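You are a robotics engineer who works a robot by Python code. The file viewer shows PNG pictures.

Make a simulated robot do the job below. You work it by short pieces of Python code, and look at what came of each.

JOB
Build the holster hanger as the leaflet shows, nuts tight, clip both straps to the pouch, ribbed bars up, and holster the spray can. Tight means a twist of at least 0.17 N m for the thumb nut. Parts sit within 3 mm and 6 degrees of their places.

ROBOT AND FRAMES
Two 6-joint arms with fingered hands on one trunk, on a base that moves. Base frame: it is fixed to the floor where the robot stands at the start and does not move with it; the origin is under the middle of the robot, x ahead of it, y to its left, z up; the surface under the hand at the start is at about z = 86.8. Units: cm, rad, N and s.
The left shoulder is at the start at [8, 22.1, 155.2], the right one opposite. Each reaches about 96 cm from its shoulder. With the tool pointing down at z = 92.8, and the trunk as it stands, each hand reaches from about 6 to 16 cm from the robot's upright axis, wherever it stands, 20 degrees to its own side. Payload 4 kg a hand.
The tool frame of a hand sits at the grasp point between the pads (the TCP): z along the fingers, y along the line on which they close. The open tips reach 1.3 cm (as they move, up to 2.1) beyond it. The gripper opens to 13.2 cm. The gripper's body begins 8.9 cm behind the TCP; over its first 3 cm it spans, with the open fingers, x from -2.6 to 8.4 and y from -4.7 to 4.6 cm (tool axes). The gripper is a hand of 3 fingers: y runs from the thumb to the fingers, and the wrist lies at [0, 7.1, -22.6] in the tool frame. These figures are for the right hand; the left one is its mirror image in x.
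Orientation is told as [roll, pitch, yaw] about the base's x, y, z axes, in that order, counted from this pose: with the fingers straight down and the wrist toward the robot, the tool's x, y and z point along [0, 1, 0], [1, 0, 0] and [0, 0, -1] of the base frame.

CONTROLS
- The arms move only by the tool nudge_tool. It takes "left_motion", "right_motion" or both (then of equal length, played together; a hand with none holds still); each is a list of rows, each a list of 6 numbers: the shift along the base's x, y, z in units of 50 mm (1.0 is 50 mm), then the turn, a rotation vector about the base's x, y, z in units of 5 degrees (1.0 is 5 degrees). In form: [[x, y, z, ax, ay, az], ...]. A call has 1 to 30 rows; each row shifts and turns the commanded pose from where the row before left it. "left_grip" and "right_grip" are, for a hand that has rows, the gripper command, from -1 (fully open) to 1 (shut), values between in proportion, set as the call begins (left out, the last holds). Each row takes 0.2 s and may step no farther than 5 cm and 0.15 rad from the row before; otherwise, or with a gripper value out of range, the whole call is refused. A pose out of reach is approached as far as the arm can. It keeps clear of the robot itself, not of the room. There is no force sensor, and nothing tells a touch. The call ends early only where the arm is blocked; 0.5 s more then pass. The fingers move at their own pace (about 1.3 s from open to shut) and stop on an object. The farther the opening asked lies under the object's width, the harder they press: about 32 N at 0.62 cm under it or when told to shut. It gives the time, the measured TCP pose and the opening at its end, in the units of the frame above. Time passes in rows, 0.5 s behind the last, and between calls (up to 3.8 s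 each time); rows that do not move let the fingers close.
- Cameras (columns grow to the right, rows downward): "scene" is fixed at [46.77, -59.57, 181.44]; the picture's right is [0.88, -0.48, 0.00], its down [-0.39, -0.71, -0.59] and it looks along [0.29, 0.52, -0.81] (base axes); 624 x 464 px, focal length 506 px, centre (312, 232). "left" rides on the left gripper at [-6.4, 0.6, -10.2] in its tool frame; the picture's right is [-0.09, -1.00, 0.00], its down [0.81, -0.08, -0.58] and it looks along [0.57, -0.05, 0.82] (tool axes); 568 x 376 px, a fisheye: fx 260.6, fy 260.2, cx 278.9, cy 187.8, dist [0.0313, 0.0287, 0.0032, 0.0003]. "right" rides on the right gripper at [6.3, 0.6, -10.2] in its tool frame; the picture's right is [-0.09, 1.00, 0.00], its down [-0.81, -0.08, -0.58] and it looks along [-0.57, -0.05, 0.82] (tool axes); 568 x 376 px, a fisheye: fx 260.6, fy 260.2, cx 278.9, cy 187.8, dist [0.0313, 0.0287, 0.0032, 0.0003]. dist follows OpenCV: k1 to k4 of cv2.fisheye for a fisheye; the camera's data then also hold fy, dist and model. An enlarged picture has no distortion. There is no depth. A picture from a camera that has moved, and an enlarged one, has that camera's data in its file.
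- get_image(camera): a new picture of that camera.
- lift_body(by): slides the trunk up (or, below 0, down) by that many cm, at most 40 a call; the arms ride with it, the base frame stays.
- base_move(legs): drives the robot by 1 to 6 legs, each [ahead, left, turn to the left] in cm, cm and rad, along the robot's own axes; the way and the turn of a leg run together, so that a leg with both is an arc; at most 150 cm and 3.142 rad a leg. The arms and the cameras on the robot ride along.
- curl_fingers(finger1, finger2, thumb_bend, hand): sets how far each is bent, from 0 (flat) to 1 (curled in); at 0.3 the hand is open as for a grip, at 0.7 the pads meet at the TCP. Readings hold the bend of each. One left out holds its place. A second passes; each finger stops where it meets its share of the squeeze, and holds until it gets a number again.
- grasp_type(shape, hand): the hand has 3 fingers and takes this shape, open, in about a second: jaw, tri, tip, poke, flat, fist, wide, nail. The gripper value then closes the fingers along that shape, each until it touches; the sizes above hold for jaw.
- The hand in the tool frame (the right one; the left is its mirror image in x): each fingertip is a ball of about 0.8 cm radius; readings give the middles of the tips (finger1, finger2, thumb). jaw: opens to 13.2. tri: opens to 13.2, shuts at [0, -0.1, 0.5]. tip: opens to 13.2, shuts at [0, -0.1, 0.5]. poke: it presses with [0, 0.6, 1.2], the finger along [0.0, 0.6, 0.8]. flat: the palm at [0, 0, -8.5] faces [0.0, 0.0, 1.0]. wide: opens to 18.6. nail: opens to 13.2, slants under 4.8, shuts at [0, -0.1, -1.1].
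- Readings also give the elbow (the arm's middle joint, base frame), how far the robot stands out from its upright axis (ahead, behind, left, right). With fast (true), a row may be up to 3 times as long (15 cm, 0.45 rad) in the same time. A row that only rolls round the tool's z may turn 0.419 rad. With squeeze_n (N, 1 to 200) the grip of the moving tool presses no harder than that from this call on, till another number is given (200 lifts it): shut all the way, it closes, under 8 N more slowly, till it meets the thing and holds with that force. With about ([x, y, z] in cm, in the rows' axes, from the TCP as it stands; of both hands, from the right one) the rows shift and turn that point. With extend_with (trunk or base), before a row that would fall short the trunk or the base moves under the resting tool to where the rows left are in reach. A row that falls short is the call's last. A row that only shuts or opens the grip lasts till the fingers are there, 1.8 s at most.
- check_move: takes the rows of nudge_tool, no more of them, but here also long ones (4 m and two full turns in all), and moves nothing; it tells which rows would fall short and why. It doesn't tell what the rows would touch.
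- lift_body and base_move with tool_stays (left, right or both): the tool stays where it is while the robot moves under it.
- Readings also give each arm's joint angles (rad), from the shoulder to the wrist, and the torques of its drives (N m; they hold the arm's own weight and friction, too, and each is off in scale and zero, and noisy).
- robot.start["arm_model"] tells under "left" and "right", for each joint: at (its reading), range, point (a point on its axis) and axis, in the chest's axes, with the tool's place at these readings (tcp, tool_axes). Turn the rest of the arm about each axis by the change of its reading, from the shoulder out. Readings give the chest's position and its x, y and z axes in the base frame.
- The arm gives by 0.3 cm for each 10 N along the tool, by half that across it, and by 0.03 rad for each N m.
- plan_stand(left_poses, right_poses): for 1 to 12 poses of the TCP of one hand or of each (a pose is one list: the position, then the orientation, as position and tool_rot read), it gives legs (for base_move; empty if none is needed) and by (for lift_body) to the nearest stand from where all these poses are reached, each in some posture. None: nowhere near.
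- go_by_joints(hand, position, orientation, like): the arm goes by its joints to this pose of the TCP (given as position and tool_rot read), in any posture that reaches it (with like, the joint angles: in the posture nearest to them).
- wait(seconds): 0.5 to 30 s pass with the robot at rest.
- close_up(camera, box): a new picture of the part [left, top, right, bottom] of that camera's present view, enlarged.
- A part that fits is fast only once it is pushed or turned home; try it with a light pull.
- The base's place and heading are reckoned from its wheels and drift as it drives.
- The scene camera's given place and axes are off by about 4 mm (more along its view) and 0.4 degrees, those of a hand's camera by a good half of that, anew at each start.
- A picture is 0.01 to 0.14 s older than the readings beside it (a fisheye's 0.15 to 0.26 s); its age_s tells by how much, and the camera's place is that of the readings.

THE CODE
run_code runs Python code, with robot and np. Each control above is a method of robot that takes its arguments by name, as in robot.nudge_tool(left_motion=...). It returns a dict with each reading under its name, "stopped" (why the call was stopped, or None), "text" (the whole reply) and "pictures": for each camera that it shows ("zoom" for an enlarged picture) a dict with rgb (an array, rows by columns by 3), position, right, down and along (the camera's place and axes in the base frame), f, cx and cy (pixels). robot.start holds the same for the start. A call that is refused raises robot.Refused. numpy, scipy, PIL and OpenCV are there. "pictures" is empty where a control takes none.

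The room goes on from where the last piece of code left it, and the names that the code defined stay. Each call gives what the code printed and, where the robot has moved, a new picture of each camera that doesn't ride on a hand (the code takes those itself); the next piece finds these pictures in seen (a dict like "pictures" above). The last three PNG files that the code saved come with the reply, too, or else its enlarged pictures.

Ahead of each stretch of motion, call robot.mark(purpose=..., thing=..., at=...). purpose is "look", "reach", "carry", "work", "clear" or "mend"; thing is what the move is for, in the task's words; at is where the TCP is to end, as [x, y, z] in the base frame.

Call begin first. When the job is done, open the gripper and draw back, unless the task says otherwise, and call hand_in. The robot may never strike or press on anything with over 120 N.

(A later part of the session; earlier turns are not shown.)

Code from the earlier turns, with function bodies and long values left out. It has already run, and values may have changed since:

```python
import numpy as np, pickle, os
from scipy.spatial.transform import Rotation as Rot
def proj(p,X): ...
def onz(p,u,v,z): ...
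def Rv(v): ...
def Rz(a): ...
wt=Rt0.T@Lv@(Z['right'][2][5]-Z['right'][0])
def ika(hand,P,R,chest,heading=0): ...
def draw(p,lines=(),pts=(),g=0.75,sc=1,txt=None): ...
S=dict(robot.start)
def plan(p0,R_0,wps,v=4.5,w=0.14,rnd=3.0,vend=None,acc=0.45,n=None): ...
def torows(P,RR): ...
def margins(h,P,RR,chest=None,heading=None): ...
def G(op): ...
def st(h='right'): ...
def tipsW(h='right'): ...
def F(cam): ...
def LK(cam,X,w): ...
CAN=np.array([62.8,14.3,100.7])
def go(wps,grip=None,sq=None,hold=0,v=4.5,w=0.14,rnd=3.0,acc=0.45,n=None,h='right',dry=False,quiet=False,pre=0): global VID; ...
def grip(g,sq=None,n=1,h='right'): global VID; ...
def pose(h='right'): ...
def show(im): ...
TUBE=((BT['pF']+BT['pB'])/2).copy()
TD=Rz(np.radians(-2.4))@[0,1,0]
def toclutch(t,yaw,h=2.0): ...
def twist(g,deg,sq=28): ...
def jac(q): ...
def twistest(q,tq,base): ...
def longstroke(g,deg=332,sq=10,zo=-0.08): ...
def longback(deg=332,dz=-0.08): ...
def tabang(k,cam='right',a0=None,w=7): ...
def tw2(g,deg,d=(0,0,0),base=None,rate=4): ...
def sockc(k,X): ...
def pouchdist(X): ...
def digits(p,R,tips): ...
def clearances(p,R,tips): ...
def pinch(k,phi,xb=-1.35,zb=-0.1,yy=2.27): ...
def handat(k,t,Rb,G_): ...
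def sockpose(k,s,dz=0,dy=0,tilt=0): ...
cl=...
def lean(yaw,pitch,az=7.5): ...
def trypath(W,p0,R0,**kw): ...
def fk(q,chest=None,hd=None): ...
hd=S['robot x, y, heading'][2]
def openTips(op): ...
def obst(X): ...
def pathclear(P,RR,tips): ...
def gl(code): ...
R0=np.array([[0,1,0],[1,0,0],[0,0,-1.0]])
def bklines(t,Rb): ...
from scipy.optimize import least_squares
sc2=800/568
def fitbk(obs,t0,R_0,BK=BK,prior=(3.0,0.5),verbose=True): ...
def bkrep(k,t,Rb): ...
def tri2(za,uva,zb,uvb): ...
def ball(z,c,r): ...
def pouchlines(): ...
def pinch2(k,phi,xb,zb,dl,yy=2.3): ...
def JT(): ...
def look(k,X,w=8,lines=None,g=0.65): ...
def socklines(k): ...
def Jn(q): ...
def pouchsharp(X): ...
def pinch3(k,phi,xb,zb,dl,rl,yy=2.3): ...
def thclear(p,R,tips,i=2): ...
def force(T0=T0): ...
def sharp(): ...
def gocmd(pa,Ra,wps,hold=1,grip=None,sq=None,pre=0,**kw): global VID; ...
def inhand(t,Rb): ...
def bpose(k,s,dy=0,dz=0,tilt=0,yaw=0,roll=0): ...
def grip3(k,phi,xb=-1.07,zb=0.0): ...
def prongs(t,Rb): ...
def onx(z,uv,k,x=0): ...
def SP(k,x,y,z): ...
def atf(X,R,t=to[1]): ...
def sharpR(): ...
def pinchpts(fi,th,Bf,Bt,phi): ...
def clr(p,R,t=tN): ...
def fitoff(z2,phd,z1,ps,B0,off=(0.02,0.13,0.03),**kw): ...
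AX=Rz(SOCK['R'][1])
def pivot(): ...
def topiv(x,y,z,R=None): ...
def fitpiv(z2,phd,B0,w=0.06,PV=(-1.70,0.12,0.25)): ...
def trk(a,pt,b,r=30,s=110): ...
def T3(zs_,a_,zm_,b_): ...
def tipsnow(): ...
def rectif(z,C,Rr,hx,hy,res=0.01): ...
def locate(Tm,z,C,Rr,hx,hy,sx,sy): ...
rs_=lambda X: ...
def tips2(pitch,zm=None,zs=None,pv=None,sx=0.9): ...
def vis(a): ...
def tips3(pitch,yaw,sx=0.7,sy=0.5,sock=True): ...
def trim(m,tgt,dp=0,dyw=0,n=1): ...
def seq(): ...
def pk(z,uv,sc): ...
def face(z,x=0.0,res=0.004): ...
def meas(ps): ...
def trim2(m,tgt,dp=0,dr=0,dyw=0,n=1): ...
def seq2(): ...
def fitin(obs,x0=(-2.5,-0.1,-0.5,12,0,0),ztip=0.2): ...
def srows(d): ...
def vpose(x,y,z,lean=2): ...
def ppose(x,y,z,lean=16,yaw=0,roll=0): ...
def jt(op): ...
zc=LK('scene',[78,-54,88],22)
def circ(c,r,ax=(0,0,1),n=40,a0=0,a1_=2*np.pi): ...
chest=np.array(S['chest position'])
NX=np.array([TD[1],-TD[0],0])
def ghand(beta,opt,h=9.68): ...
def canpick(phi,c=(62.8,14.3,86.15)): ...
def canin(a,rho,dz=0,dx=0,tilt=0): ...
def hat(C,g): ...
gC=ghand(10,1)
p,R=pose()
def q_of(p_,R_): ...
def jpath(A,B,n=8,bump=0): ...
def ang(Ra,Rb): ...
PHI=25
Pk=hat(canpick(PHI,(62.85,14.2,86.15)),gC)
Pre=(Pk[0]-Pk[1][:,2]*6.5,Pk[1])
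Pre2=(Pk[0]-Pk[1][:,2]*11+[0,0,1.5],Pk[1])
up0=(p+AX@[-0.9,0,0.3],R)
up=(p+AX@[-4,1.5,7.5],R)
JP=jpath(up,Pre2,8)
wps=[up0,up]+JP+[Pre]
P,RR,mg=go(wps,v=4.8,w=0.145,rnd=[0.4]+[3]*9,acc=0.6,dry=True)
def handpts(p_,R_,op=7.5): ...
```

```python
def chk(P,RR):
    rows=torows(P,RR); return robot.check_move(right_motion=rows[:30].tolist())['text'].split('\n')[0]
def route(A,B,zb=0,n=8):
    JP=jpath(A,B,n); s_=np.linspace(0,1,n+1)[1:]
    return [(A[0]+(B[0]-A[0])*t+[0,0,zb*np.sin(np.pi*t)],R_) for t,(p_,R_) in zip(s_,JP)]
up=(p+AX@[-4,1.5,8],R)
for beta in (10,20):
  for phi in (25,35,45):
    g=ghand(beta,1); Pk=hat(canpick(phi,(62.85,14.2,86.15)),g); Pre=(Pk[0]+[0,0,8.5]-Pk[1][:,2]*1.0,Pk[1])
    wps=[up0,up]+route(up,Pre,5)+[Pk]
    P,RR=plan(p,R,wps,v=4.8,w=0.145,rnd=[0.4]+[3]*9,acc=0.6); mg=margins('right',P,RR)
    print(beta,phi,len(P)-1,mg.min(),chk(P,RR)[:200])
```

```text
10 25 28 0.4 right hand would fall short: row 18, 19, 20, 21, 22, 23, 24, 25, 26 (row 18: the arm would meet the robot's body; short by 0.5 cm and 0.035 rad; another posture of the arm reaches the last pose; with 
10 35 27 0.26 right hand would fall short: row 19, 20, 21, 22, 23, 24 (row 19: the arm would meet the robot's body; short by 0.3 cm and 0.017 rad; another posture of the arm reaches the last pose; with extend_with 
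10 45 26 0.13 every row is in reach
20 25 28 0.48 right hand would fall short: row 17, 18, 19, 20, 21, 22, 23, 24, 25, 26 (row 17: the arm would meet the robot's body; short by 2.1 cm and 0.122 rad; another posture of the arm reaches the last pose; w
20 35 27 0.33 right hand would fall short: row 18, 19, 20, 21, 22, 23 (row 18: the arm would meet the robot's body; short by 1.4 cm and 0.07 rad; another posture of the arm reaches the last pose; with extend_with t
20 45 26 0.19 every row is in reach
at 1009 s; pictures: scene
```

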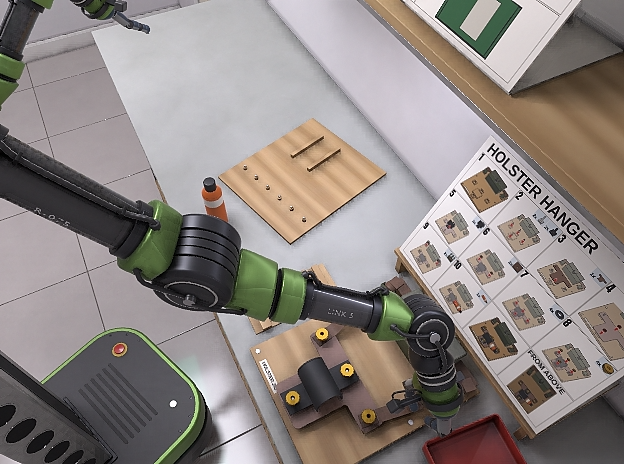

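```python
PHI=44; gC=ghand(10,1); Pk=hat(canpick(PHI,(62.85,14.2,86.15)),gC); Pre=(Pk[0]+[0,0,7.5]-Pk[1][:,2]*0.8,Pk[1])
rt=route(up,Pre,3.5)
# bow the path away from the trunk, where the wrist has more room
rt=[(a_+np.array([3.0,0,0])*np.sin(np.pi*t),b_) for (a_,b_),t in zip(rt,np.linspace(0,1,9)[1:])]
wps=[up0,up]+rt
P,RR,mg=go(wps,v=4.8,w=0.145,rnd=[0.4]+[3]*9,acc=0.6,dry=True); print(mg)
for p_,R_ in zip(P,RR.as_matrix()):
    hp=handpts(p_,R_); print(p_.round(1),'low %.1f'%min(x[2]-r_ for x,r_ in hp),'can %.1f'%min(np.hypot(max(0,np.hypot(*(x[:2]-CAN[:2]))-2.2),max(0,x[2]-100.6))-r_ for x,r_ in hp),q_of(p_,R_).round(2))
# the carry, in coarse rows
In=hat(canin(-5.5,18,dz=0.3),gC); Lf=(Pk[0]+[0,0,6],Pk[1]); Ab=(In[0]+[0,-0.5,6],In[1])
cw=[Pk,Lf]+route(Lf,Ab,5)+[In,hat(canin(3.9,18),gC)]
allP=np.array([P[0]]+list(P[2::3])+[P[-1]]+[c_[0] for c_ in cw]); allR=Rot.from_matrix(np.array([RR[0].as_matrix()]+list(RR[2::3].as_matrix())+[RR[-1].as_matrix()]+[c_[1] for c_ in cw]))
print(len(allP),chk(allP,allR)); print(margins('right',allP,allR))
for p_,R_ in cw:
    Rc_=R_@gC[1].T; t=p_-Rc_@gC[0]; print(p_.round(1),'can bottom',t.round(1),'cap',(t+Rc_[:,2]*14.4).round(1),'low %.1f'%min(x[2]-r_ for x,r_ in handpts(p_,R_,4.4)))
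```

```text
rows 24 margin 0.21 can -0.2 every row is in reach
[0.55 0.77 0.77 0.65 0.59 0.54 0.47 0.42 0.37 0.32 0.29 0.26 0.24 0.22 0.21 0.22 0.22 0.24 0.27 0.3  0.34 0.4  0.45 0.51 0.55]
[ 77.  -46.   89.9] low 88.5 can 47.2 [ 0.93  0.68  0.    0.59 -0.72 -1.   -1.75]
[ 75.8 -45.5  91.3] low 89.9 can 46.8 [ 0.93  0.58  0.    0.8  -0.68 -1.09 -1.84]
[ 74.4 -44.4  95.3] low 93.9 can 46.6 [ 0.93  0.48  0.    1.09 -0.63 -1.24 -1.96]
[ 73.4 -42.3  98.1] low 96.6 can 46.3 [ 0.93  0.41  0.    1.29 -0.56 -1.35 -2.01]
[ 73.3 -39.6  99.1] low 97.1 can 45.2 [ 0.94  0.35  0.    1.41 -0.44 -1.42 -1.99]
[ 73.1 -36.8  99.9] low 97.4 can 42.9 [ 0.96  0.3   0.    1.51 -0.32 -1.47 -1.94]
[ 73.  -34.  100.6] low 97.6 can 40.9 [ 0.97  0.26  0.    1.58 -0.22 -1.54 -1.87]
[ 72.8 -31.2 101.4] low 97.8 can 38.9 [ 0.97  0.21  0.    1.65 -0.11 -1.59 -1.8 ]
[ 72.6 -28.3 102. ] low 98.0 can 36.7 [ 0.98  0.17  0.    1.7  -0.01 -1.64 -1.71]
[ 72.3 -25.5 102.6] low 98.2 can 34.4 [ 0.98  0.13  0.    1.75  0.09 -1.68 -1.61]
[ 71.9 -22.7 103.2] low 98.4 can 32.2 [ 0.98  0.08  0.    1.78  0.2  -1.71 -1.51]
[ 71.5 -19.9 103.6] low 98.6 can 30.1 [ 0.97  0.04  0.    1.81  0.29 -1.75 -1.4 ]
[ 71.  -17.1 104. ] low 98.5 can 28.1 [ 0.96 -0.01  0.    1.84  0.38 -1.77 -1.28]
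[ 70.5 -14.3 104.3] low 98.4 can 26.1 [ 0.95 -0.06  0.    1.86  0.48 -1.78 -1.16]
[ 69.9 -11.5 104.5] low 98.4 can 23.2 [ 0.92 -0.1   0.    1.87  0.57 -1.8  -1.04]
[ 69.2  -8.8 104.6] low 98.4 can 19.7 [ 0.89 -0.15  0.    1.88  0.66 -1.79 -0.93]
[ 68.5  -6.1 104.7] low 98.6 can 16.3 [ 0.86 -0.19  0.    1.89  0.75 -1.78 -0.8 ]
[ 67.7  -3.4 104.6] low 99.0 can 12.9 [ 0.81 -0.23  0.    1.89  0.84 -1.77 -0.69]
[ 66.9  -0.7 104.6] low 99.4 can 9.6 [ 0.76 -0.28  0.    1.89  0.94 -1.73 -0.57]
[ 66.    2.  104.4] low 99.9 can 6.6 [ 0.7  -0.31  0.    1.88  1.03 -1.71 -0.46]
[ 65.1   4.6 104.3] low 100.5 can 3.7 [ 0.64 -0.34  0.    1.87  1.12 -1.66 -0.35]
[ 64.2   7.2 104.1] low 101.2 can 1.7 [ 0.56 -0.36  0.    1.85  1.21 -1.61 -0.25]
[ 63.3   9.8 103.9] low 101.0 can 1.4 [ 0.48 -0.38  0.    1.83  1.31 -1.56 -0.16]
[ 62.4  12.2 103.6] low 100.8 can 2.2 [ 0.39 -0.39  0.    1.8   1.41 -1.49 -0.08]
[ 62.   13.3 103.5] low 100.5 can 2.2 [ 0.35 -0.39  0.    1.79  1.45 -1.46 -0.05]
22 right hand would fall short: row 12, 13, 14, 15, 16, 17, 18, 19, 20, 21 (row 12: the arm would meet the robot's body; short by 4.0 cm and 0.14 rad; another posture of the arm reaches the last pose; with extend_with the robot looks for a place from which the rows are in reach)
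[0.55 0.77 0.54 0.37 0.26 0.21 0.24 0.34 0.51 0.55 0.59 0.58 0.46 0.35 0.28 0.27 0.3  0.38 0.42 0.37 0.37 0.48]
[62.6 13.9 95.9] can bottom [62.8 14.2 86.2] cap [ 62.8  14.2 100.6] low 92.8
[ 62.6  13.9 101.9] can bottom [62.8 14.2 92.2] cap [ 62.8  14.2 106.6] low 98.8
[ 62.5   6.1 103.3] can bottom [60.8  6.4 93.7] cap [ 63.9   6.3 107.7] low 100.7
[ 62.5  -1.7 104.3] can bottom [58.8 -0.7 95.3] cap [ 64.8  -1.9 108.4] low 101.5
[ 62.5  -9.6 104.9] can bottom [57.4 -7.2 96.8] cap [ 65.4 -10.5 108.4] low 101.9
[ 62.5 -17.4 104.7] can bottom [ 56.8 -13.1  98. ] cap [ 65.7 -19.3 107.5] low 101.7
[ 62.4 -25.2 103.8] can bottom [ 57.  -18.9  98.5] cap [ 65.4 -28.1 105.8] low 100.8
[ 62.4 -33.  102.1] can bottom [ 58.2 -24.9  98.5] cap [ 64.8 -36.8 103.3] low 99.4
[ 62.4 -40.8  99.9] can bottom [ 60.3 -31.4  98. ] cap [ 63.7 -45.2 100.3] low 97.5
[ 62.4 -48.6  97.5] can bottom [ 62.9 -38.8  97.1] cap [ 62.3 -53.2  97.1] low 95.0
[ 62.4 -48.1  91.5] can bottom [ 62.9 -38.3  91.1] cap [ 62.3 -52.7  91.1] low 89.0
[ 62.7 -38.7  91.2] can bottom [ 63.3 -28.9  90.8] cap [ 62.7 -43.3  90.8] low 88.7
at 1009 s; pictures: scene
```

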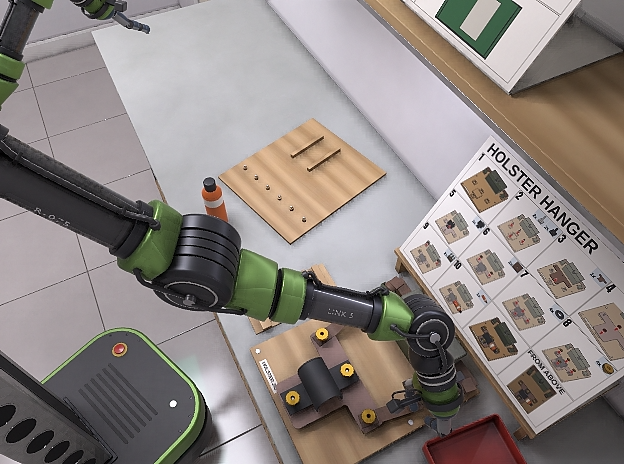

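```python
p,R=pose(); up0=(p+AX@[-1.5,0,0.0],R); up=(p+AX@[-4,1.5,7],R)
robot.mark(purpose='clear',thing='strap buckle',at=list(map(float,up[0].round(1))))
go([up0,up],v=[1.2,4],rnd=0.5,hold=1)
za=LK('scene',SP('R',0.3,0,0),8); zb=LK('right',SP('R',0.3,0,0),8); zl=LK('scene',SP('L',0.3,0,0),8)
show([draw(za),draw(zb),draw(zl)])
```

```text
rows 6 margin 0.55 can 31.5 every row is in reach
t=1010.9 at [ 73.854 -43.77   96.661] err [ 0.426 -0.115 -0.28 ] rot err [-0.25 -0.19 -0.28] yaw 85.4 open 1.61 chest z 153.34
at 1011 s; pictures: scene, p4.png
```

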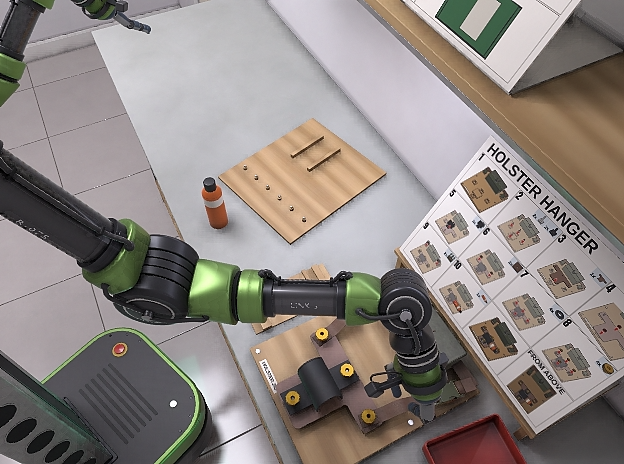

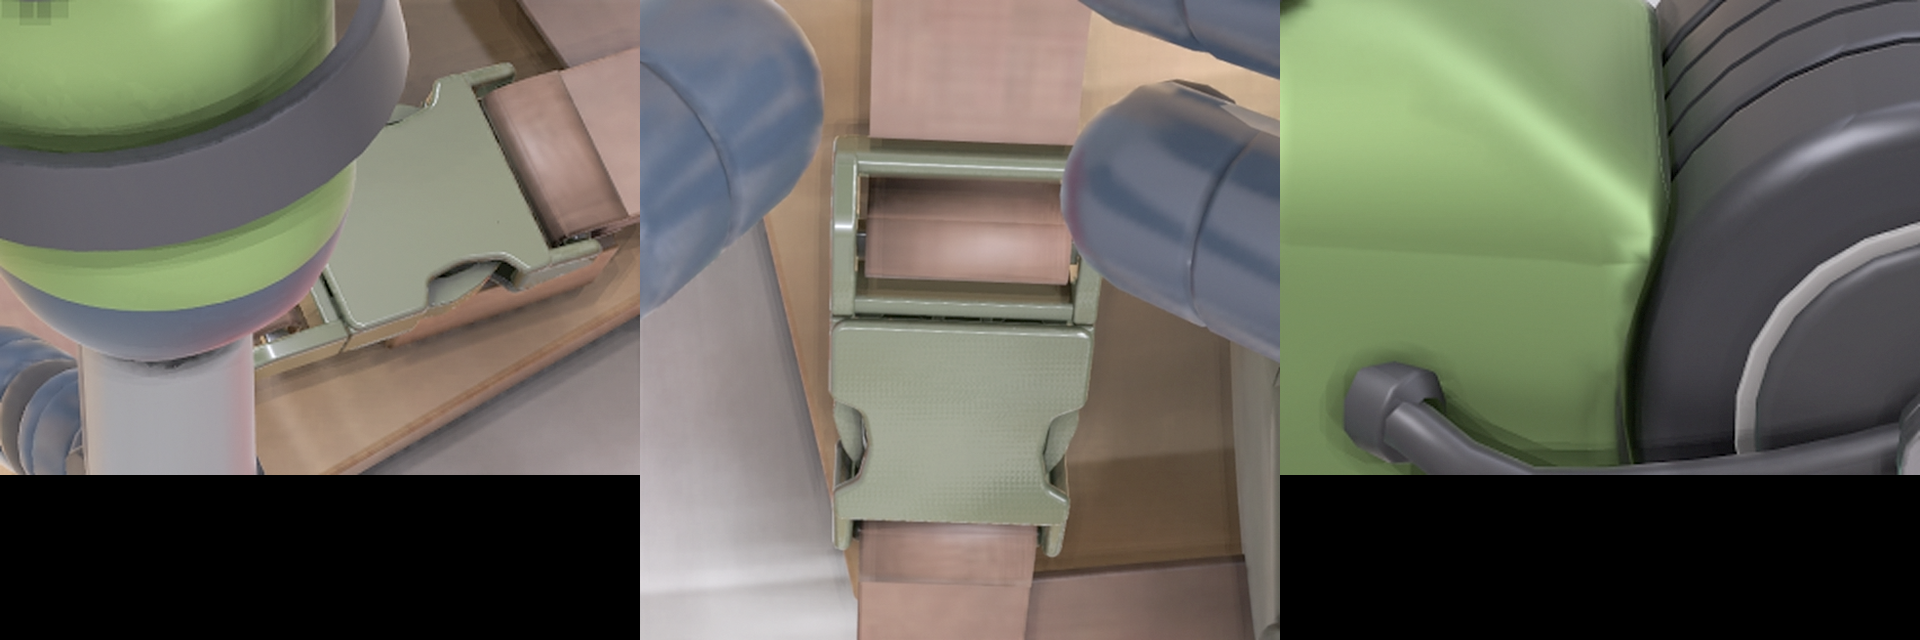

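```python
za=LK('scene',[62.8,14.3,93],15)
cc=np.array([62.88,14.35,86.15])
show(draw(za,[circ(cc+[0,0,h],r) for h,r in ((0,2.2),(8.1,2.2),(10.25,2.2),(11.2,2.2),(12.2,1.35),(14.3,1.25))],sc=2))
p,R=pose(); chest=np.array(S['chest position'])
Pk=hat(canpick(PHI,(62.88,14.2,86.15)),gC); Pre=(Pk[0]+[0,0,8.6]-Pk[1][:,2]*0.8,Pk[1])
rt=route((p,R),Pre,4.0); rt=[(a_+np.array([3.0,0,0])*np.sin(np.pi*t),b_) for (a_,b_),t in zip(rt,np.linspace(0,1,9)[1:])]
P,RR,mg=go(rt,v=4.8,w=0.14,rnd=3,acc=0.5,dry=True); print(mg)
for p_,R_ in zip(P,RR.as_matrix()):
    hp=handpts(p_,R_,8); print(p_.round(1),'low %.1f'%min(x[2]-r_ for x,r_ in hp),'can %.1f'%min(np.hypot(max(0,np.hypot(*(x[:2]-CAN[:2]))-2.2),max(0,x[2]-100.6))-r_ for x,r_ in hp))
```

```text
rows 23 margin 0.21 can 0.9 right hand would fall short: row 22, 23 (row 22: the arm would meet the robot's body; short by 1.0 cm and 0.052 rad; the last pose is in reach with the trunk moved by 5.0 cm; with extend_with the robot looks for a place from which the rows are in reach)
[0.71 0.69 0.63 0.57 0.51 0.45 0.41 0.35 0.31 0.28 0.25 0.24 0.22 0.21 0.23 0.23 0.25 0.29 0.32 0.37 0.42 0.47 0.53 0.56]
[ 73.9 -43.8  96.7] low 95.2 can 46.3
[ 73.8 -42.7  97. ] low 95.5 can 46.1
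[ 73.7 -40.4  97.9] low 95.9 can 45.6
[ 73.6 -37.7  98.8] low 96.4 can 43.4
[ 73.4 -35.   99.7] low 96.8 can 41.4
[ 73.2 -32.3 100.6] low 97.1 can 39.5
[ 73.  -29.5 101.4] low 97.5 can 37.6
[ 72.7 -26.8 102.2] low 97.8 can 35.5
[ 72.4 -24.1 102.9] low 98.1 can 33.3
[ 72.  -21.4 103.5] low 98.4 can 31.3
[ 71.5 -18.7 104. ] low 98.7 can 29.4
[ 71.  -15.9 104.5] low 98.6 can 27.6
[ 70.5 -13.3 104.8] low 98.6 can 25.3
[ 69.8 -10.6 105.1] low 98.7 can 21.9
[ 69.1  -7.9 105.3] low 98.9 can 18.5
[ 68.4  -5.3 105.4] low 99.3 can 15.2
[ 67.6  -2.6 105.4] low 99.7 can 11.9
[ 66.8  -0.  105.4] low 100.3 can 8.8
[ 65.9   2.5 105.3] low 100.9 can 5.9
[ 65.    5.1 105.2] low 101.6 can 3.5
[ 64.1   7.7 105.1] low 102.2 can 2.3
[ 63.2  10.2 104.9] low 102.0 can 2.5
[ 62.4  12.3 104.7] low 101.8 can 3.3
[ 62.   13.3 104.6] low 101.6 can 3.1
at 1011 s; pictures: scene, p5.png
```

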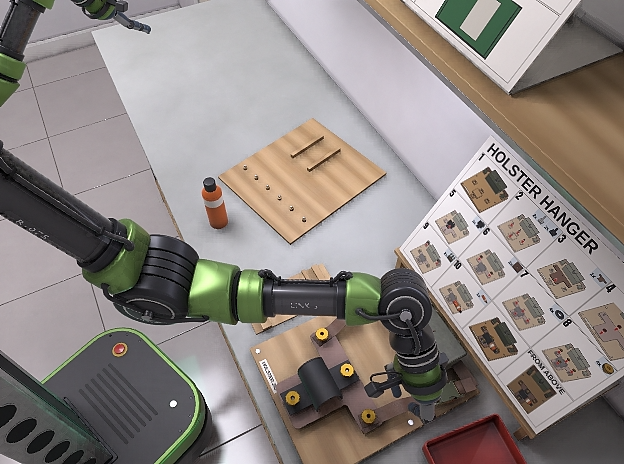

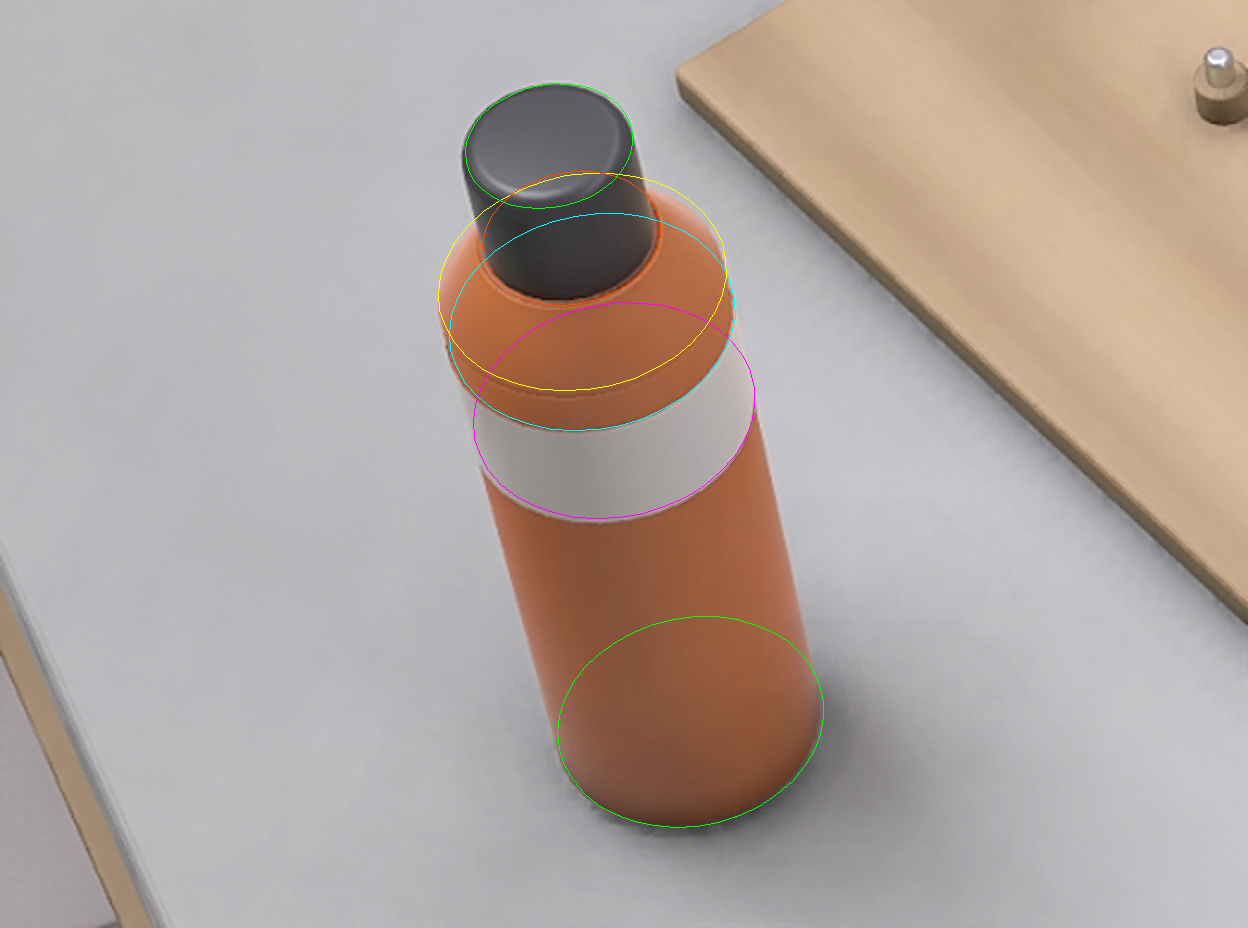

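```python
def bow(rt,d): return [(a_+np.array(d,float)*np.sin(np.pi*t),b_) for (a_,b_),t in zip(rt,np.linspace(0,1,len(rt)+1)[1:])]
def chkl(ws):
    return chk(np.array([p]+[w_[0] for w_ in ws]),Rot.from_matrix(np.array([R]+[w_[1] for w_ in ws])))[:150]
for beta,phi in ((10,48),(10,52),(10,56),(5,48),(5,52)):
    g=ghand(beta,1); Pk=hat(canpick(phi,(62.85,14.2,86.15)),g); Pre=(Pk[0]+[0,0,8.3]-Pk[1][:,2]*0.5,Pk[1])
    rt=bow(route((p,R),Pre,4.0),[4,0,0])
    In=hat(canin(-5.5,18,dz=0.3),g); Lf=(Pk[0]+[1,0,5],Pk[1]); Ab=(In[0]+[0,-0.5,6],In[1])
    cw=[Pk,Lf]+bow(route(Lf,Ab,5),[6,0,0])+[In,hat(canin(3.9,18),g)]
    ws=rt+cw; mg=margins('right',np.array([w_[0] for w_ in ws]),Rot.from_matrix(np.array([w_[1] for w_ in ws])))
    print(beta,phi,mg.min(),chkl(ws),'| 1.5 nearer:',chkl([(a_-[1.5,0,0],b_) for a_,b_ in ws]))
```

```text
10 48 0.19 every row is in reach | 1.5 nearer: right hand would fall short: row 8 (row 8: the arm would meet the robot's body; short by 0.6 cm and 0.035 rad; another posture of the arm reaches the 
10 52 0.14 every row is in reach | 1.5 nearer: every row is in reach
10 56 0.09 every row is in reach | 1.5 nearer: every row is in reach
5 48 0.16 every row is in reach | 1.5 nearer: every row is in reach
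5 52 0.11 every row is in reach | 1.5 nearer: every row is in reach
at 1011 s; pictures: scene
```

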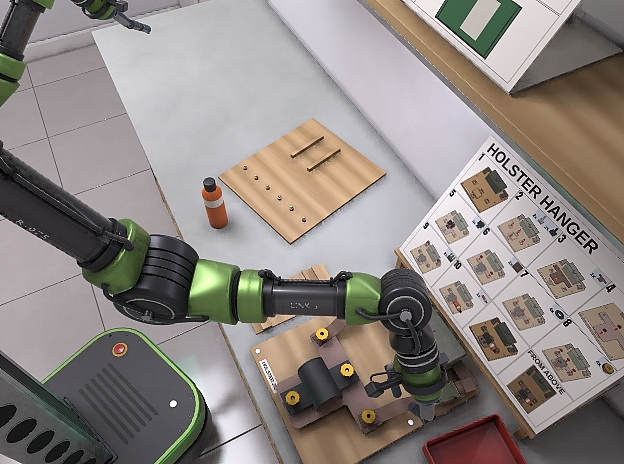

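```python
PHI=48; gC=ghand(5,1); Pk=hat(canpick(PHI,(62.85,14.2,86.15)),gC); Pre=(Pk[0]+[0,0,8.3]-Pk[1][:,2]*0.5,Pk[1])
rt=bow(route((p,R),Pre,4.0),[4,0,0])
robot.mark(purpose='reach',thing='spray can',at=list(map(float,Pk[0].round(1))))
go(rt,grip=G(8.2),sq=200,v=4.8,w=0.14,rnd=3,acc=0.5,hold=1); st()
za=LK('scene',[62.8,14.3,97],20); zb=LK('right',[62.8,14.3,95],16)
cl=[circ(np.array([62.85,14.2,86.15])+[0,0,h],r) for h,r in ((0,2.22),(8.0,2.22),(10.2,2.22),(11.0,2.22),(14.3,1.25))]
show([draw(za,cl),draw(zb,cl)]); show(draw(F('right'),sc=2))
```

```text
rows 24 margin 0.15 can 0.3 every row is in reach
Traceback (most recent call last):
  File "code465", line 4, in <module>
    go(rt,grip=G(8.2),sq=200,v=4.8,w=0.14,rnd=3,acc=0.5,hold=1); st()
    ~~^^^^^^^^^^^^^^^^^^^^^^^^^^^^^^^^^^^^^^^^^^^^^^^^^^^^^^^^^
  File "code28", line 23, in go
    assert 'every row' in ck and cl>0.5 and len(rows)<=30,'not safe'
           ^^^^^^^^^^^^^^^^^^^^^^^^^^^^^^^^^^^^^^^^^^^^^^
AssertionError: not safe
at 1011 s; pictures: scene
```

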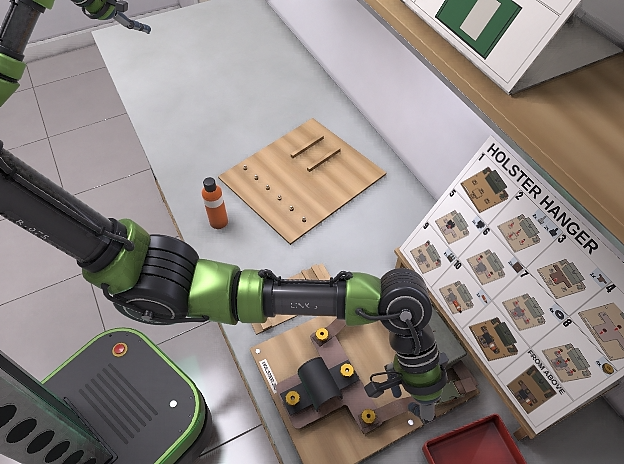

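```python
P,RR,mg=go(rt,v=4.8,w=0.14,rnd=3,acc=0.5,dry=True)
def canclr(p_,R_,op,c=(62.85,14.2)):
    pts=handpts(p_,R_,op)+[x for d_ in digits(p_,R_,jt(op)) for x in d_]
    return min(np.hypot(max(0,np.hypot(x[0]-c[0],x[1]-c[1])-2.25),max(0,x[2]-100.6))-r_ for x,r_ in pts)
cm=min(canclr(a_,b_,8.2) for a_,b_ in zip(P,RR.as_matrix())); print('finger clearance',cm); assert cm>1.5
CAN0=CAN; CAN=None
go(rt,grip=G(8.2),sq=200,v=4.8,w=0.14,rnd=3,acc=0.5,hold=1); st()
za=LK('scene',[62.8,14.3,97],20); zb=LK('right',[62.8,14.3,95],16)
cl=[circ(np.array([62.85,14.2,86.15])+[0,0,h],r) for h,r in ((0,2.22),(8.0,2.22),(10.2,2.22),(11.0,2.22),(14.3,1.25))]
show([draw(za,cl),draw(zb,cl)]); show(draw(F('right'),sc=2))
```

```text
rows 23 margin 0.15 can 0.3 every row is in reach
finger clearance 1.8418875111350674
rows 24 margin 0.15 can 99 every row is in reach
t=1016.1 at [ 62.072  13.459 104.119] err [-0.167 -0.017 -0.094] rot err [-0.29  0.14  0.16] yaw -41.8 open 8.21 chest z 153.24
t=1016.1 [ 62.072  13.459 104.119] rpy [ 84.68  -0.11 -41.83] open 8.21 tips [[1.28, 4.88, 0.47], [-1.14, 4.79, 0.52], [0.0, -4.96, 0.42]] bend [0.45, 0.45, 0.45] chest [14.59, 10.91, 153.24]
at 1016 s; pictures: scene, p6.png, p7.png
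```

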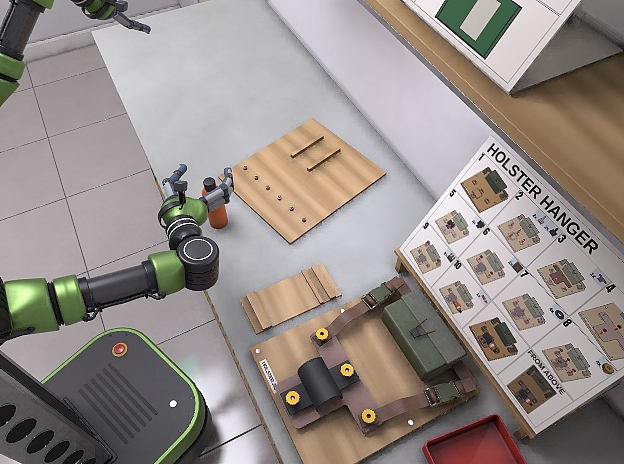

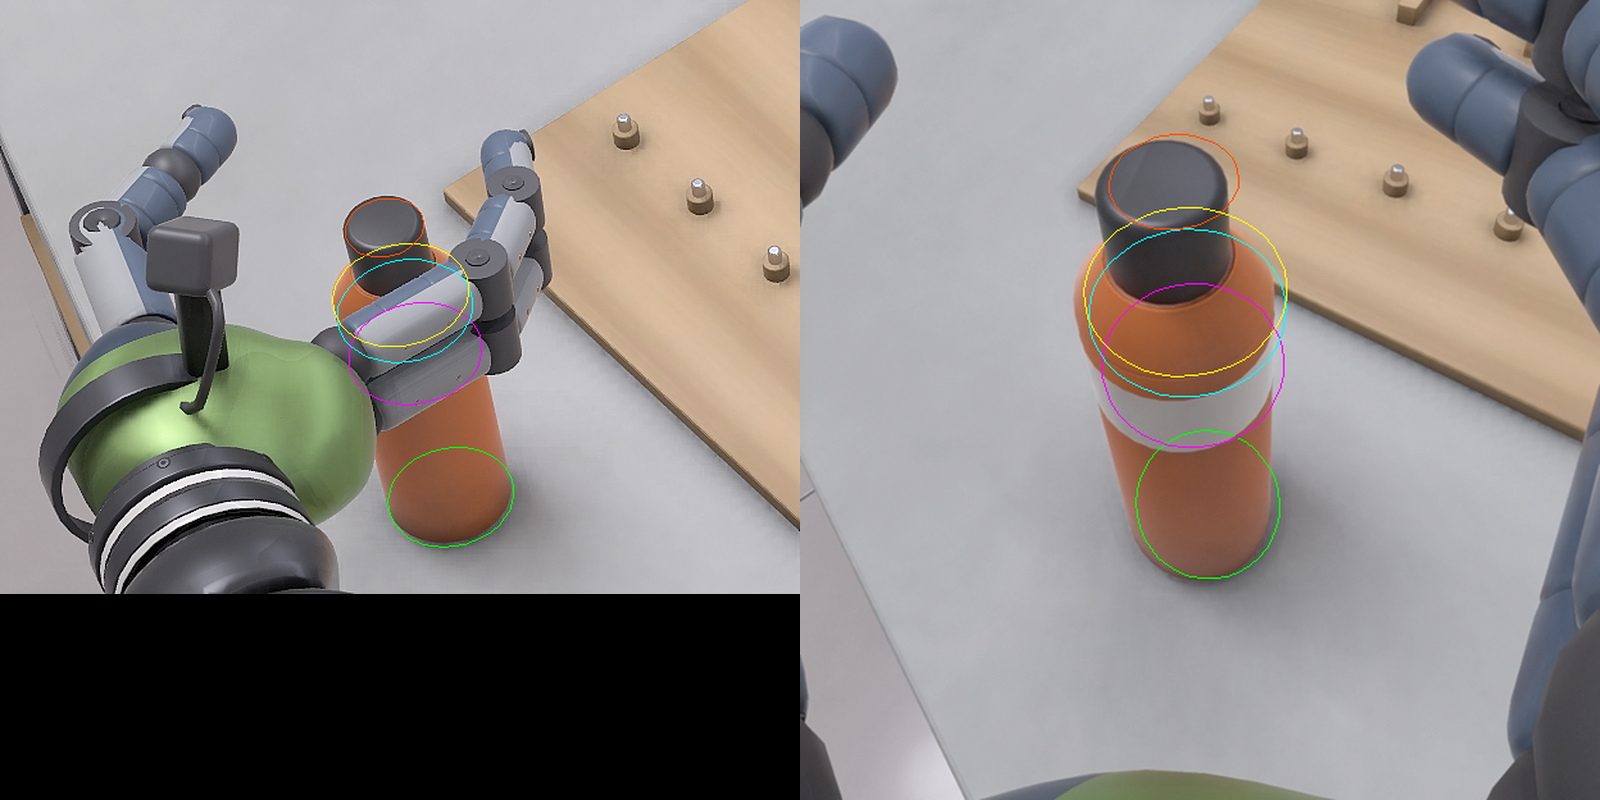

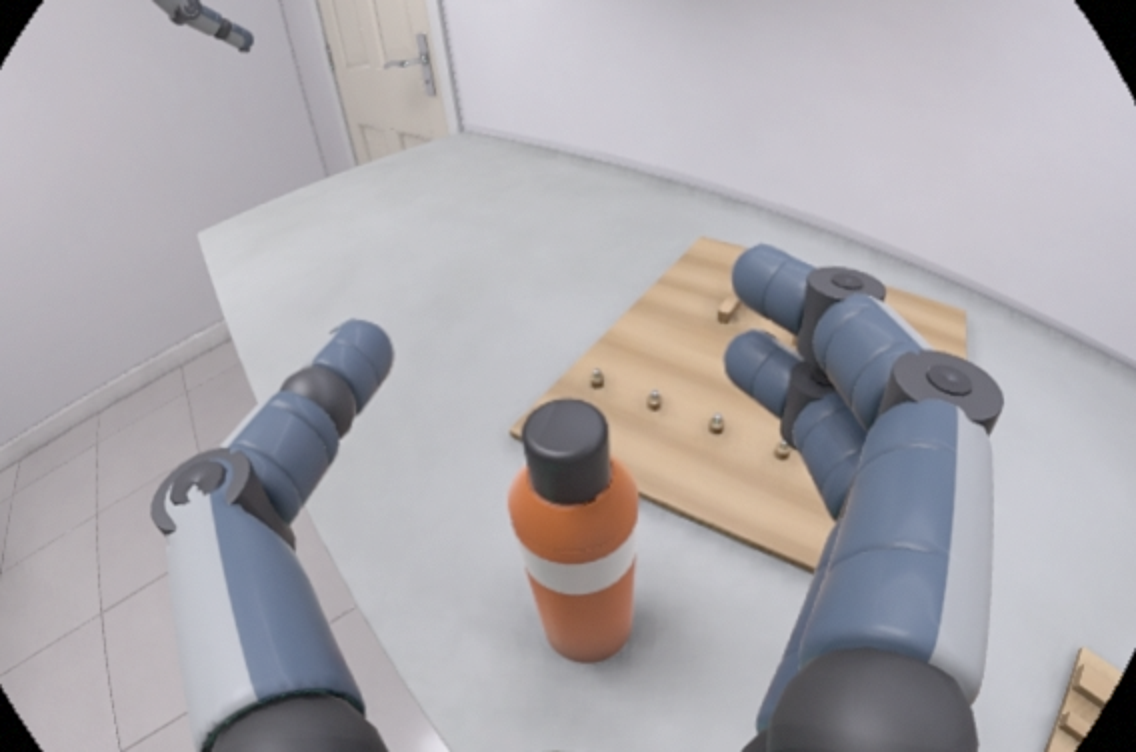

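```python
def fitcan(z,picks,c0,axis=None,sc=sc2):
    def rs(x):
        o=[]
        for (h,r),uvs in picks.items():
            U=proj(z,circ(c0+x[:3]+[0,0,h],r,n=400))
            for uv in uvs: o.append(np.linalg.norm(U-np.array(uv)/sc,axis=1).min())
        return np.r_[o,x[:3]*1.0]
    s_=least_squares(rs,np.zeros(3)+0.01,diff_step=None,x_scale=0.1,method='trf',jac='3-point'); print(s_.fun.round(1)); return c0+s_.x
picks={(10.2,2.22):[(385,402),(300,365),(462,365)],(8.0,2.22):[(392,452),(320,425),(455,415)],(0,2.22):[(405,578),(345,550),(460,550)],(14.3,1.25):[(296,192),(428,188),(365,139)]}
cH=fitcan(zb,picks,np.array([62.85,14.2,86.15])); print(cH)
zb2=LK('right',[62.8,14.3,96.5],11)
show([draw(zb,[circ(cH+[0,0,h],r) for h,r in ((0,2.22),(8.0,2.22),(10.2,2.22),(11.0,2.22),(14.3,1.25))]),draw(zb2,[circ(cH+[0,0,h],r) for h,r in ((8.0,2.22),(10.2,2.22),(11.0,2.22),(14.3,1.25))])])
show(draw(LK('scene',[72,-33.5,89],30),sc=2.2))
show([draw(LK('scene',SP('L',0,0,0),8)),draw(LK('scene',SP('R',0,0,0),8))])
```

```text
[ 1.5  1.5  2.7  1.3  0.9  2.2  1.9  0.4  0.1  2.4  0.2  0.6 -0.1  0.2 -0.1]
[62.705 14.361 86.034]
at 1016 s; pictures: p8.png, p9.png, p10.png
```

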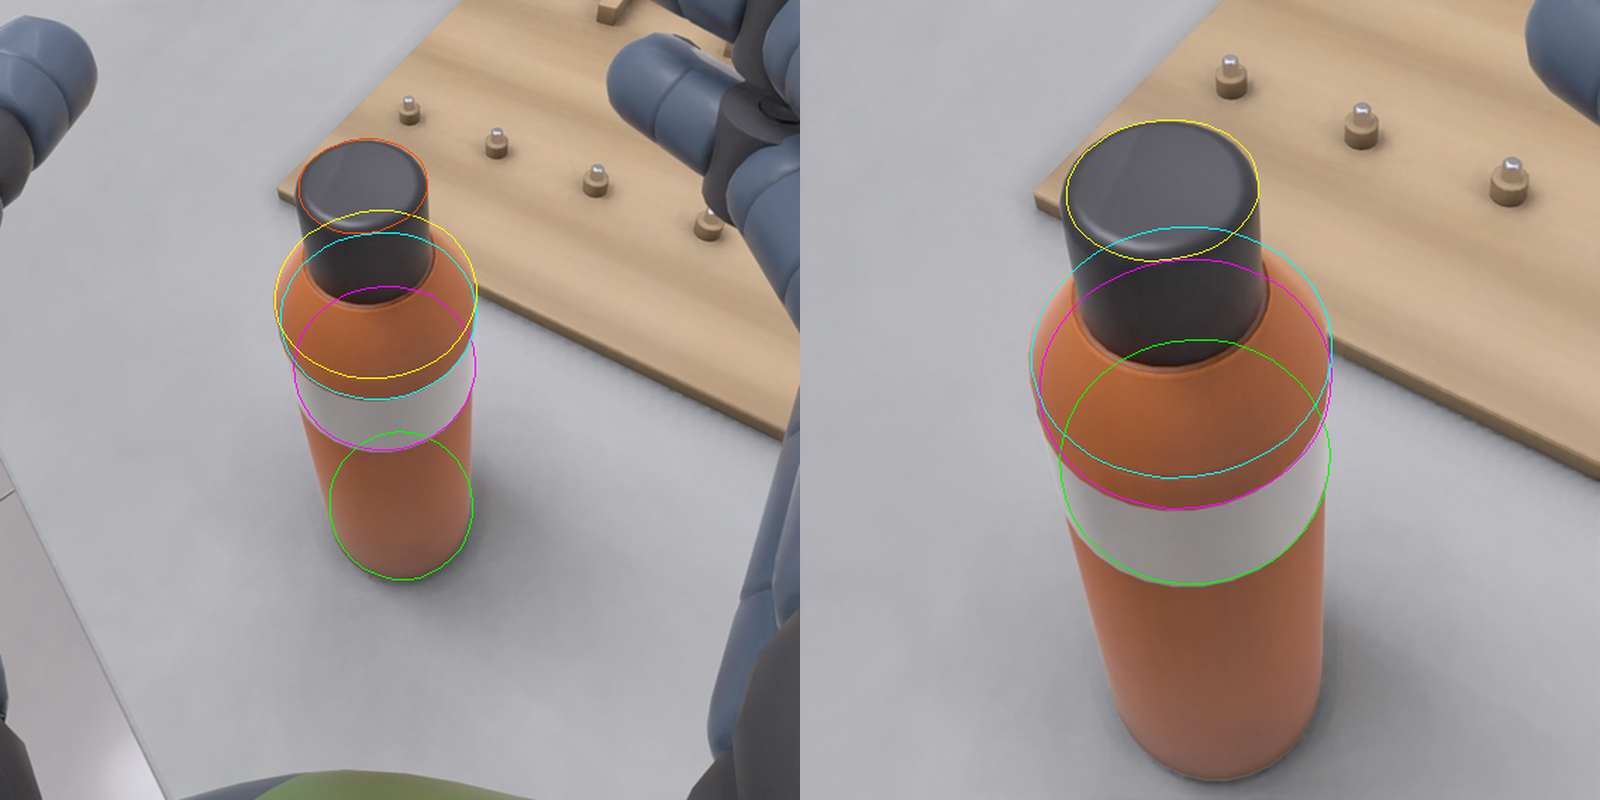

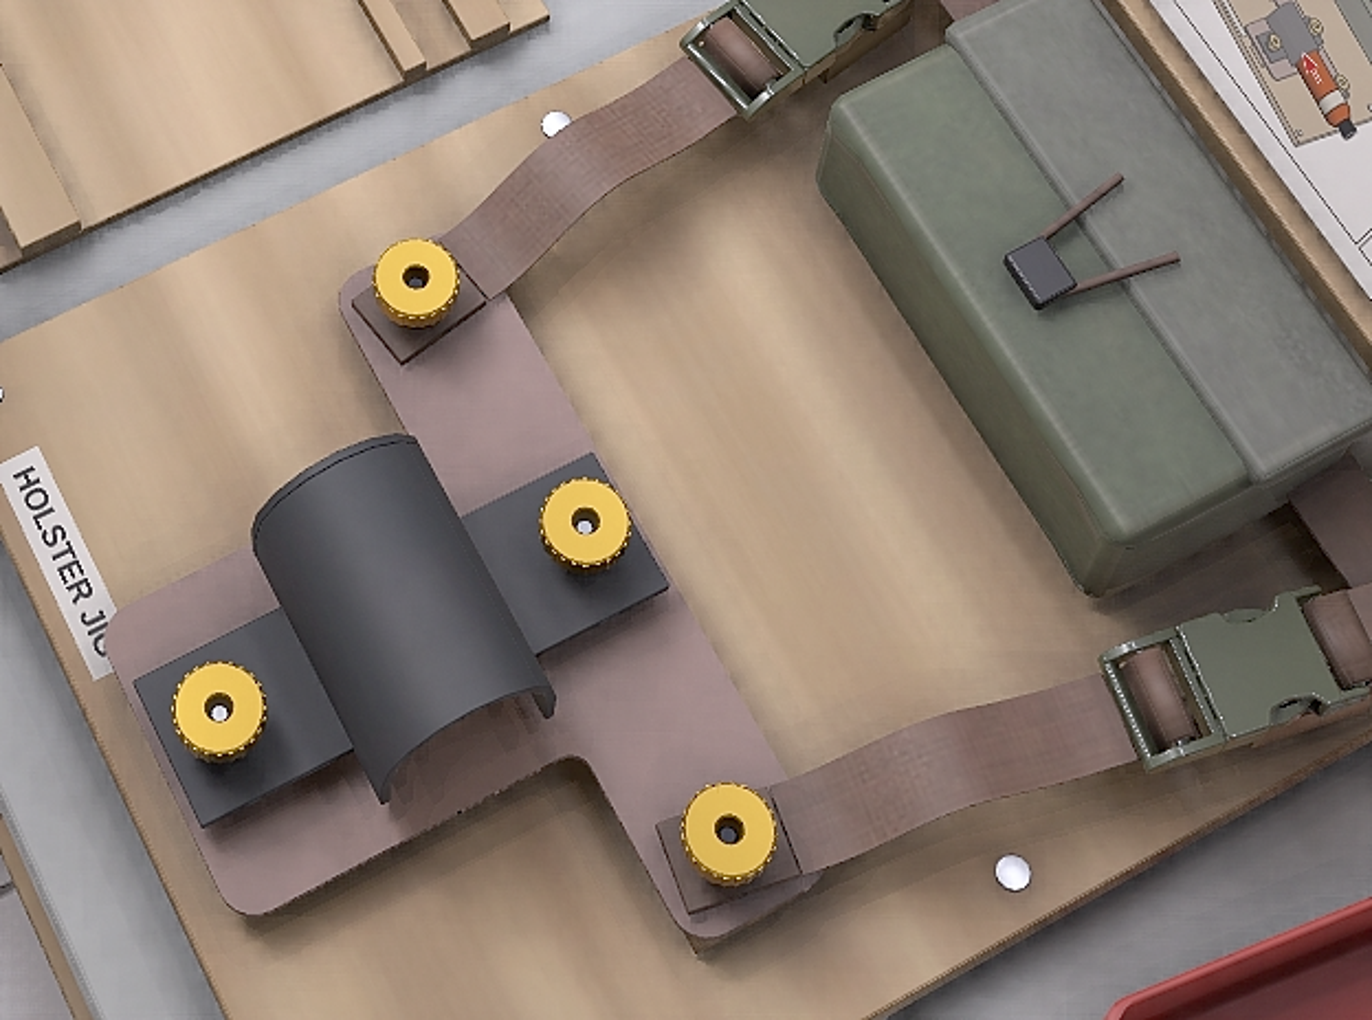

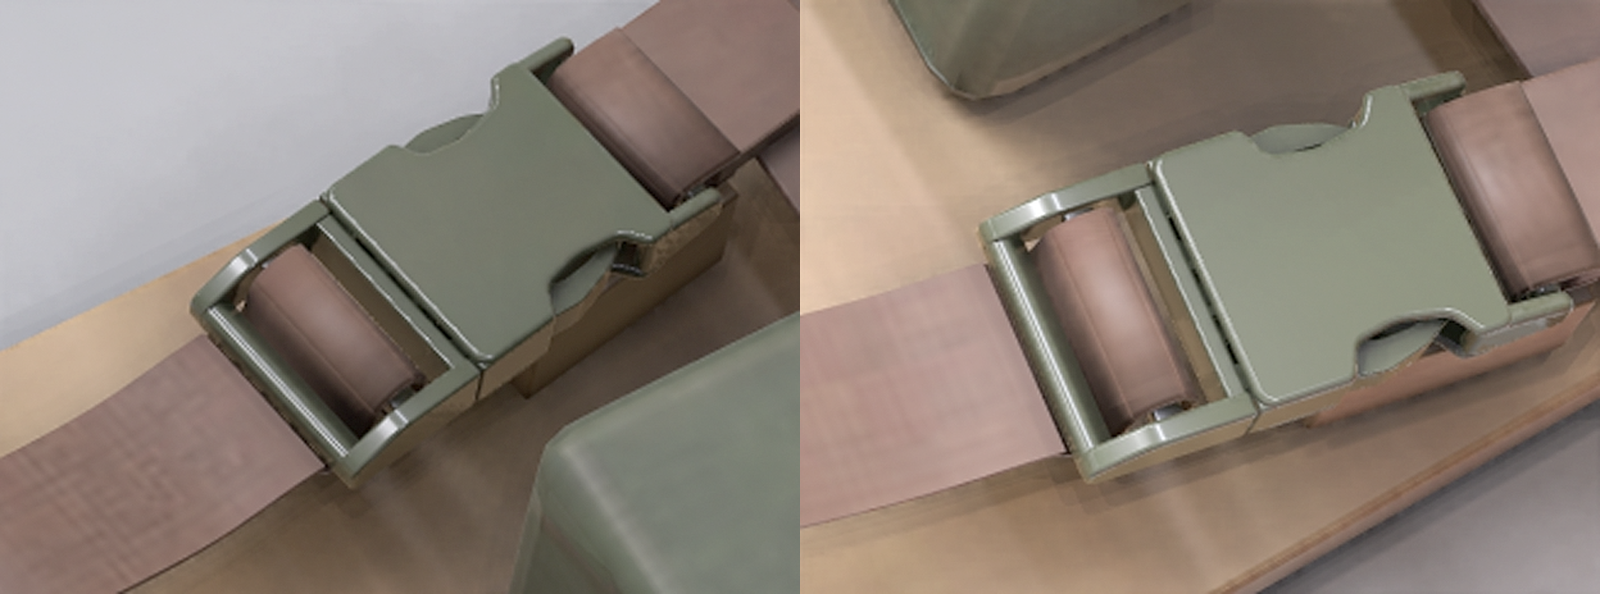

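```python
gC=ghand(5,1,h=9.68); Pk=hat(canpick(PHI,cH),gC); p,R=pose()
go([(Pk[0]+[0,0,4.5],Pk[1]),Pk],grip=G(6.6),v=[3,2],rnd=1.5,hold=1); st()
print([(t-cH).round(2) for t in tipsW()],(R.T@(cH+[0,0,9.68]-pose()[0])).round(2))
za=LK('scene',[62.8,14.3,96],14); zb=LK('right',[62.8,14.3,96],12)
cl=[circ(cH+[0,0,h],r) for h,r in ((8.0,2.22),(10.2,2.22),(11.0,2.22),(14.3,1.25))]
show([draw(za),draw(zb,cl)])
```

```text
rows 7 margin 0.45 can 99 every row is in reach
t=1018.5 at [62.445 13.961 95.768] err [ 0.017 -0.047  0.015] rot err [ 0.14 -0.07 -0.22] yaw -42.2 open 6.49 chest z 153.24
t=1018.5 [62.445 13.961 95.768] rpy [ 85.14   0.   -42.28] open 6.49 tips [[1.17, 4.14, 0.52], [-1.16, 4.03, 0.52], [0.0, -4.21, 0.37]] bend [0.5, 0.5, 0.5] chest [14.59, 10.91, 153.24]
[array([ 3.22, -2.73, 10.85]), array([ 3.01, -2.8 ,  8.53]), array([-3.13,  2.7 ,  9.71])] [-0.01 -0.07  0.47]
at 1019 s; pictures: scene, p11.png
```

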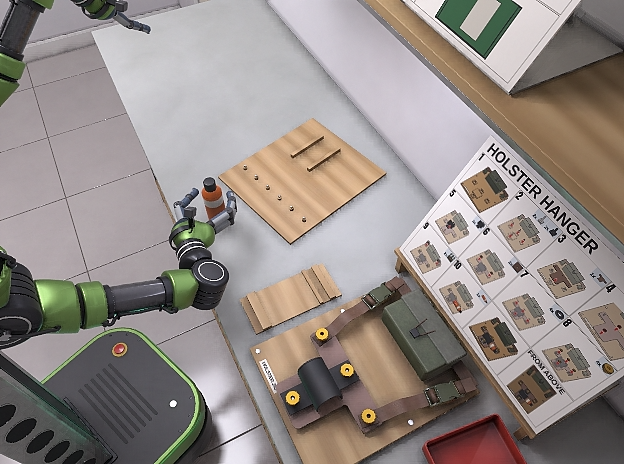

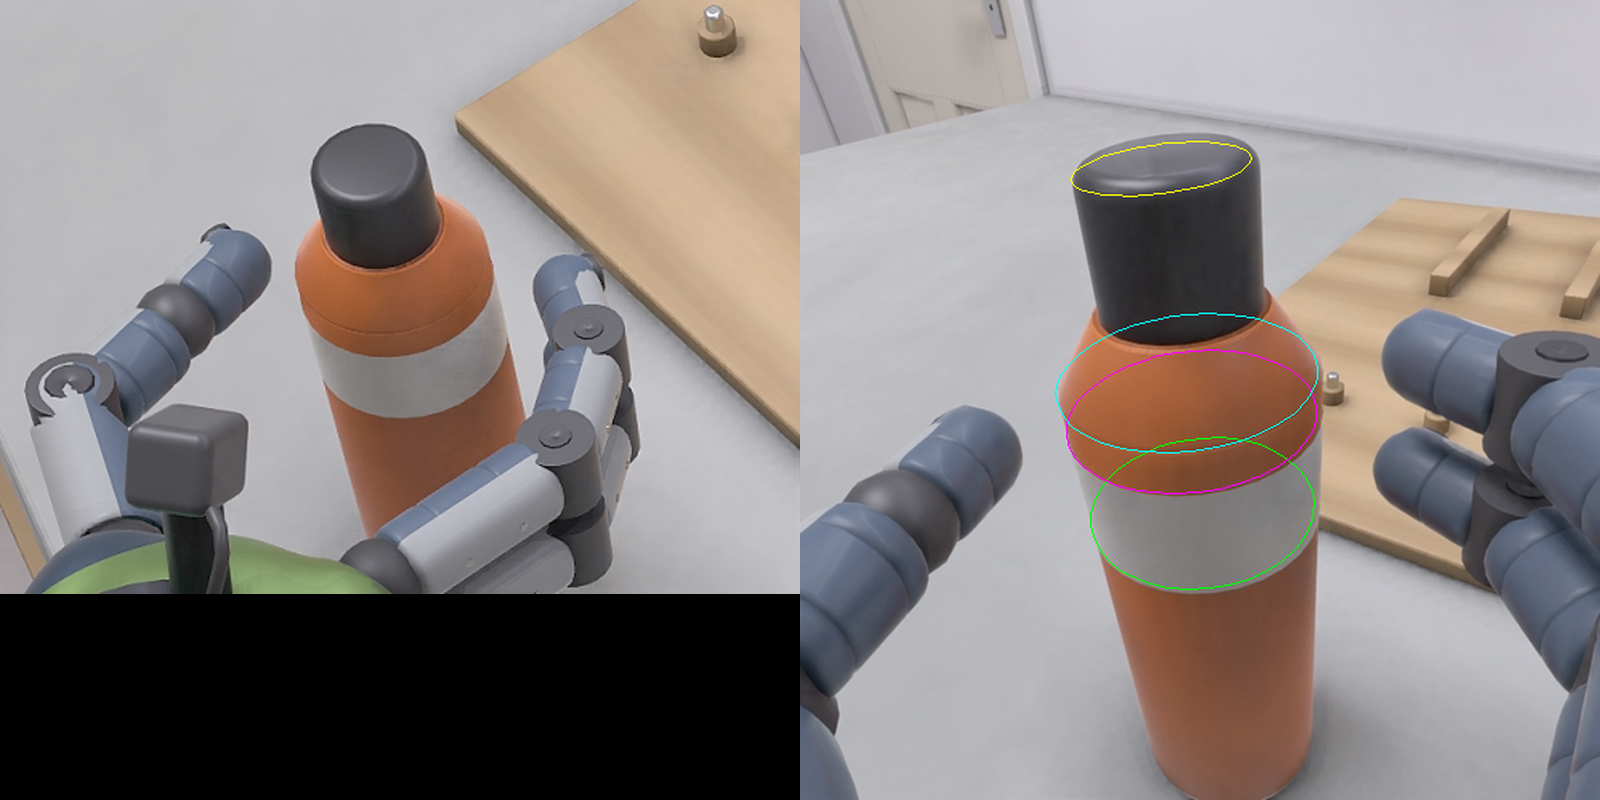

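```python
grip(1,sq=28); print([(t-cH).round(2) for t in tipsW()])
za=LK('scene',[62.8,14.3,94],17); zb=LK('right',[62.8,14.3,95],14)
cl=[circ(cH+[0,0,h],r) for h,r in ((0,2.22),(8.0,2.22),(10.2,2.22),(11.0,2.22),(14.3,1.25))]
show([draw(za,cl),draw(zb,cl)])
```

```text
t=1020.4 [62.458 13.952 95.738] rpy [ 85.14   0.11 -42.28] open 3.83 tips [[1.23, 2.79, 0.51], [-1.13, 2.73, 0.5], [0.0, -2.63, 0.32]] bend [0.58, 0.58, 0.58] chest [14.58, 10.92, 153.24]
[array([ 2.23, -1.83, 10.88]), array([ 2.04, -1.94,  8.53]), array([-1.98,  1.59,  9.68])]
at 1020 s; pictures: scene, p0.png
```

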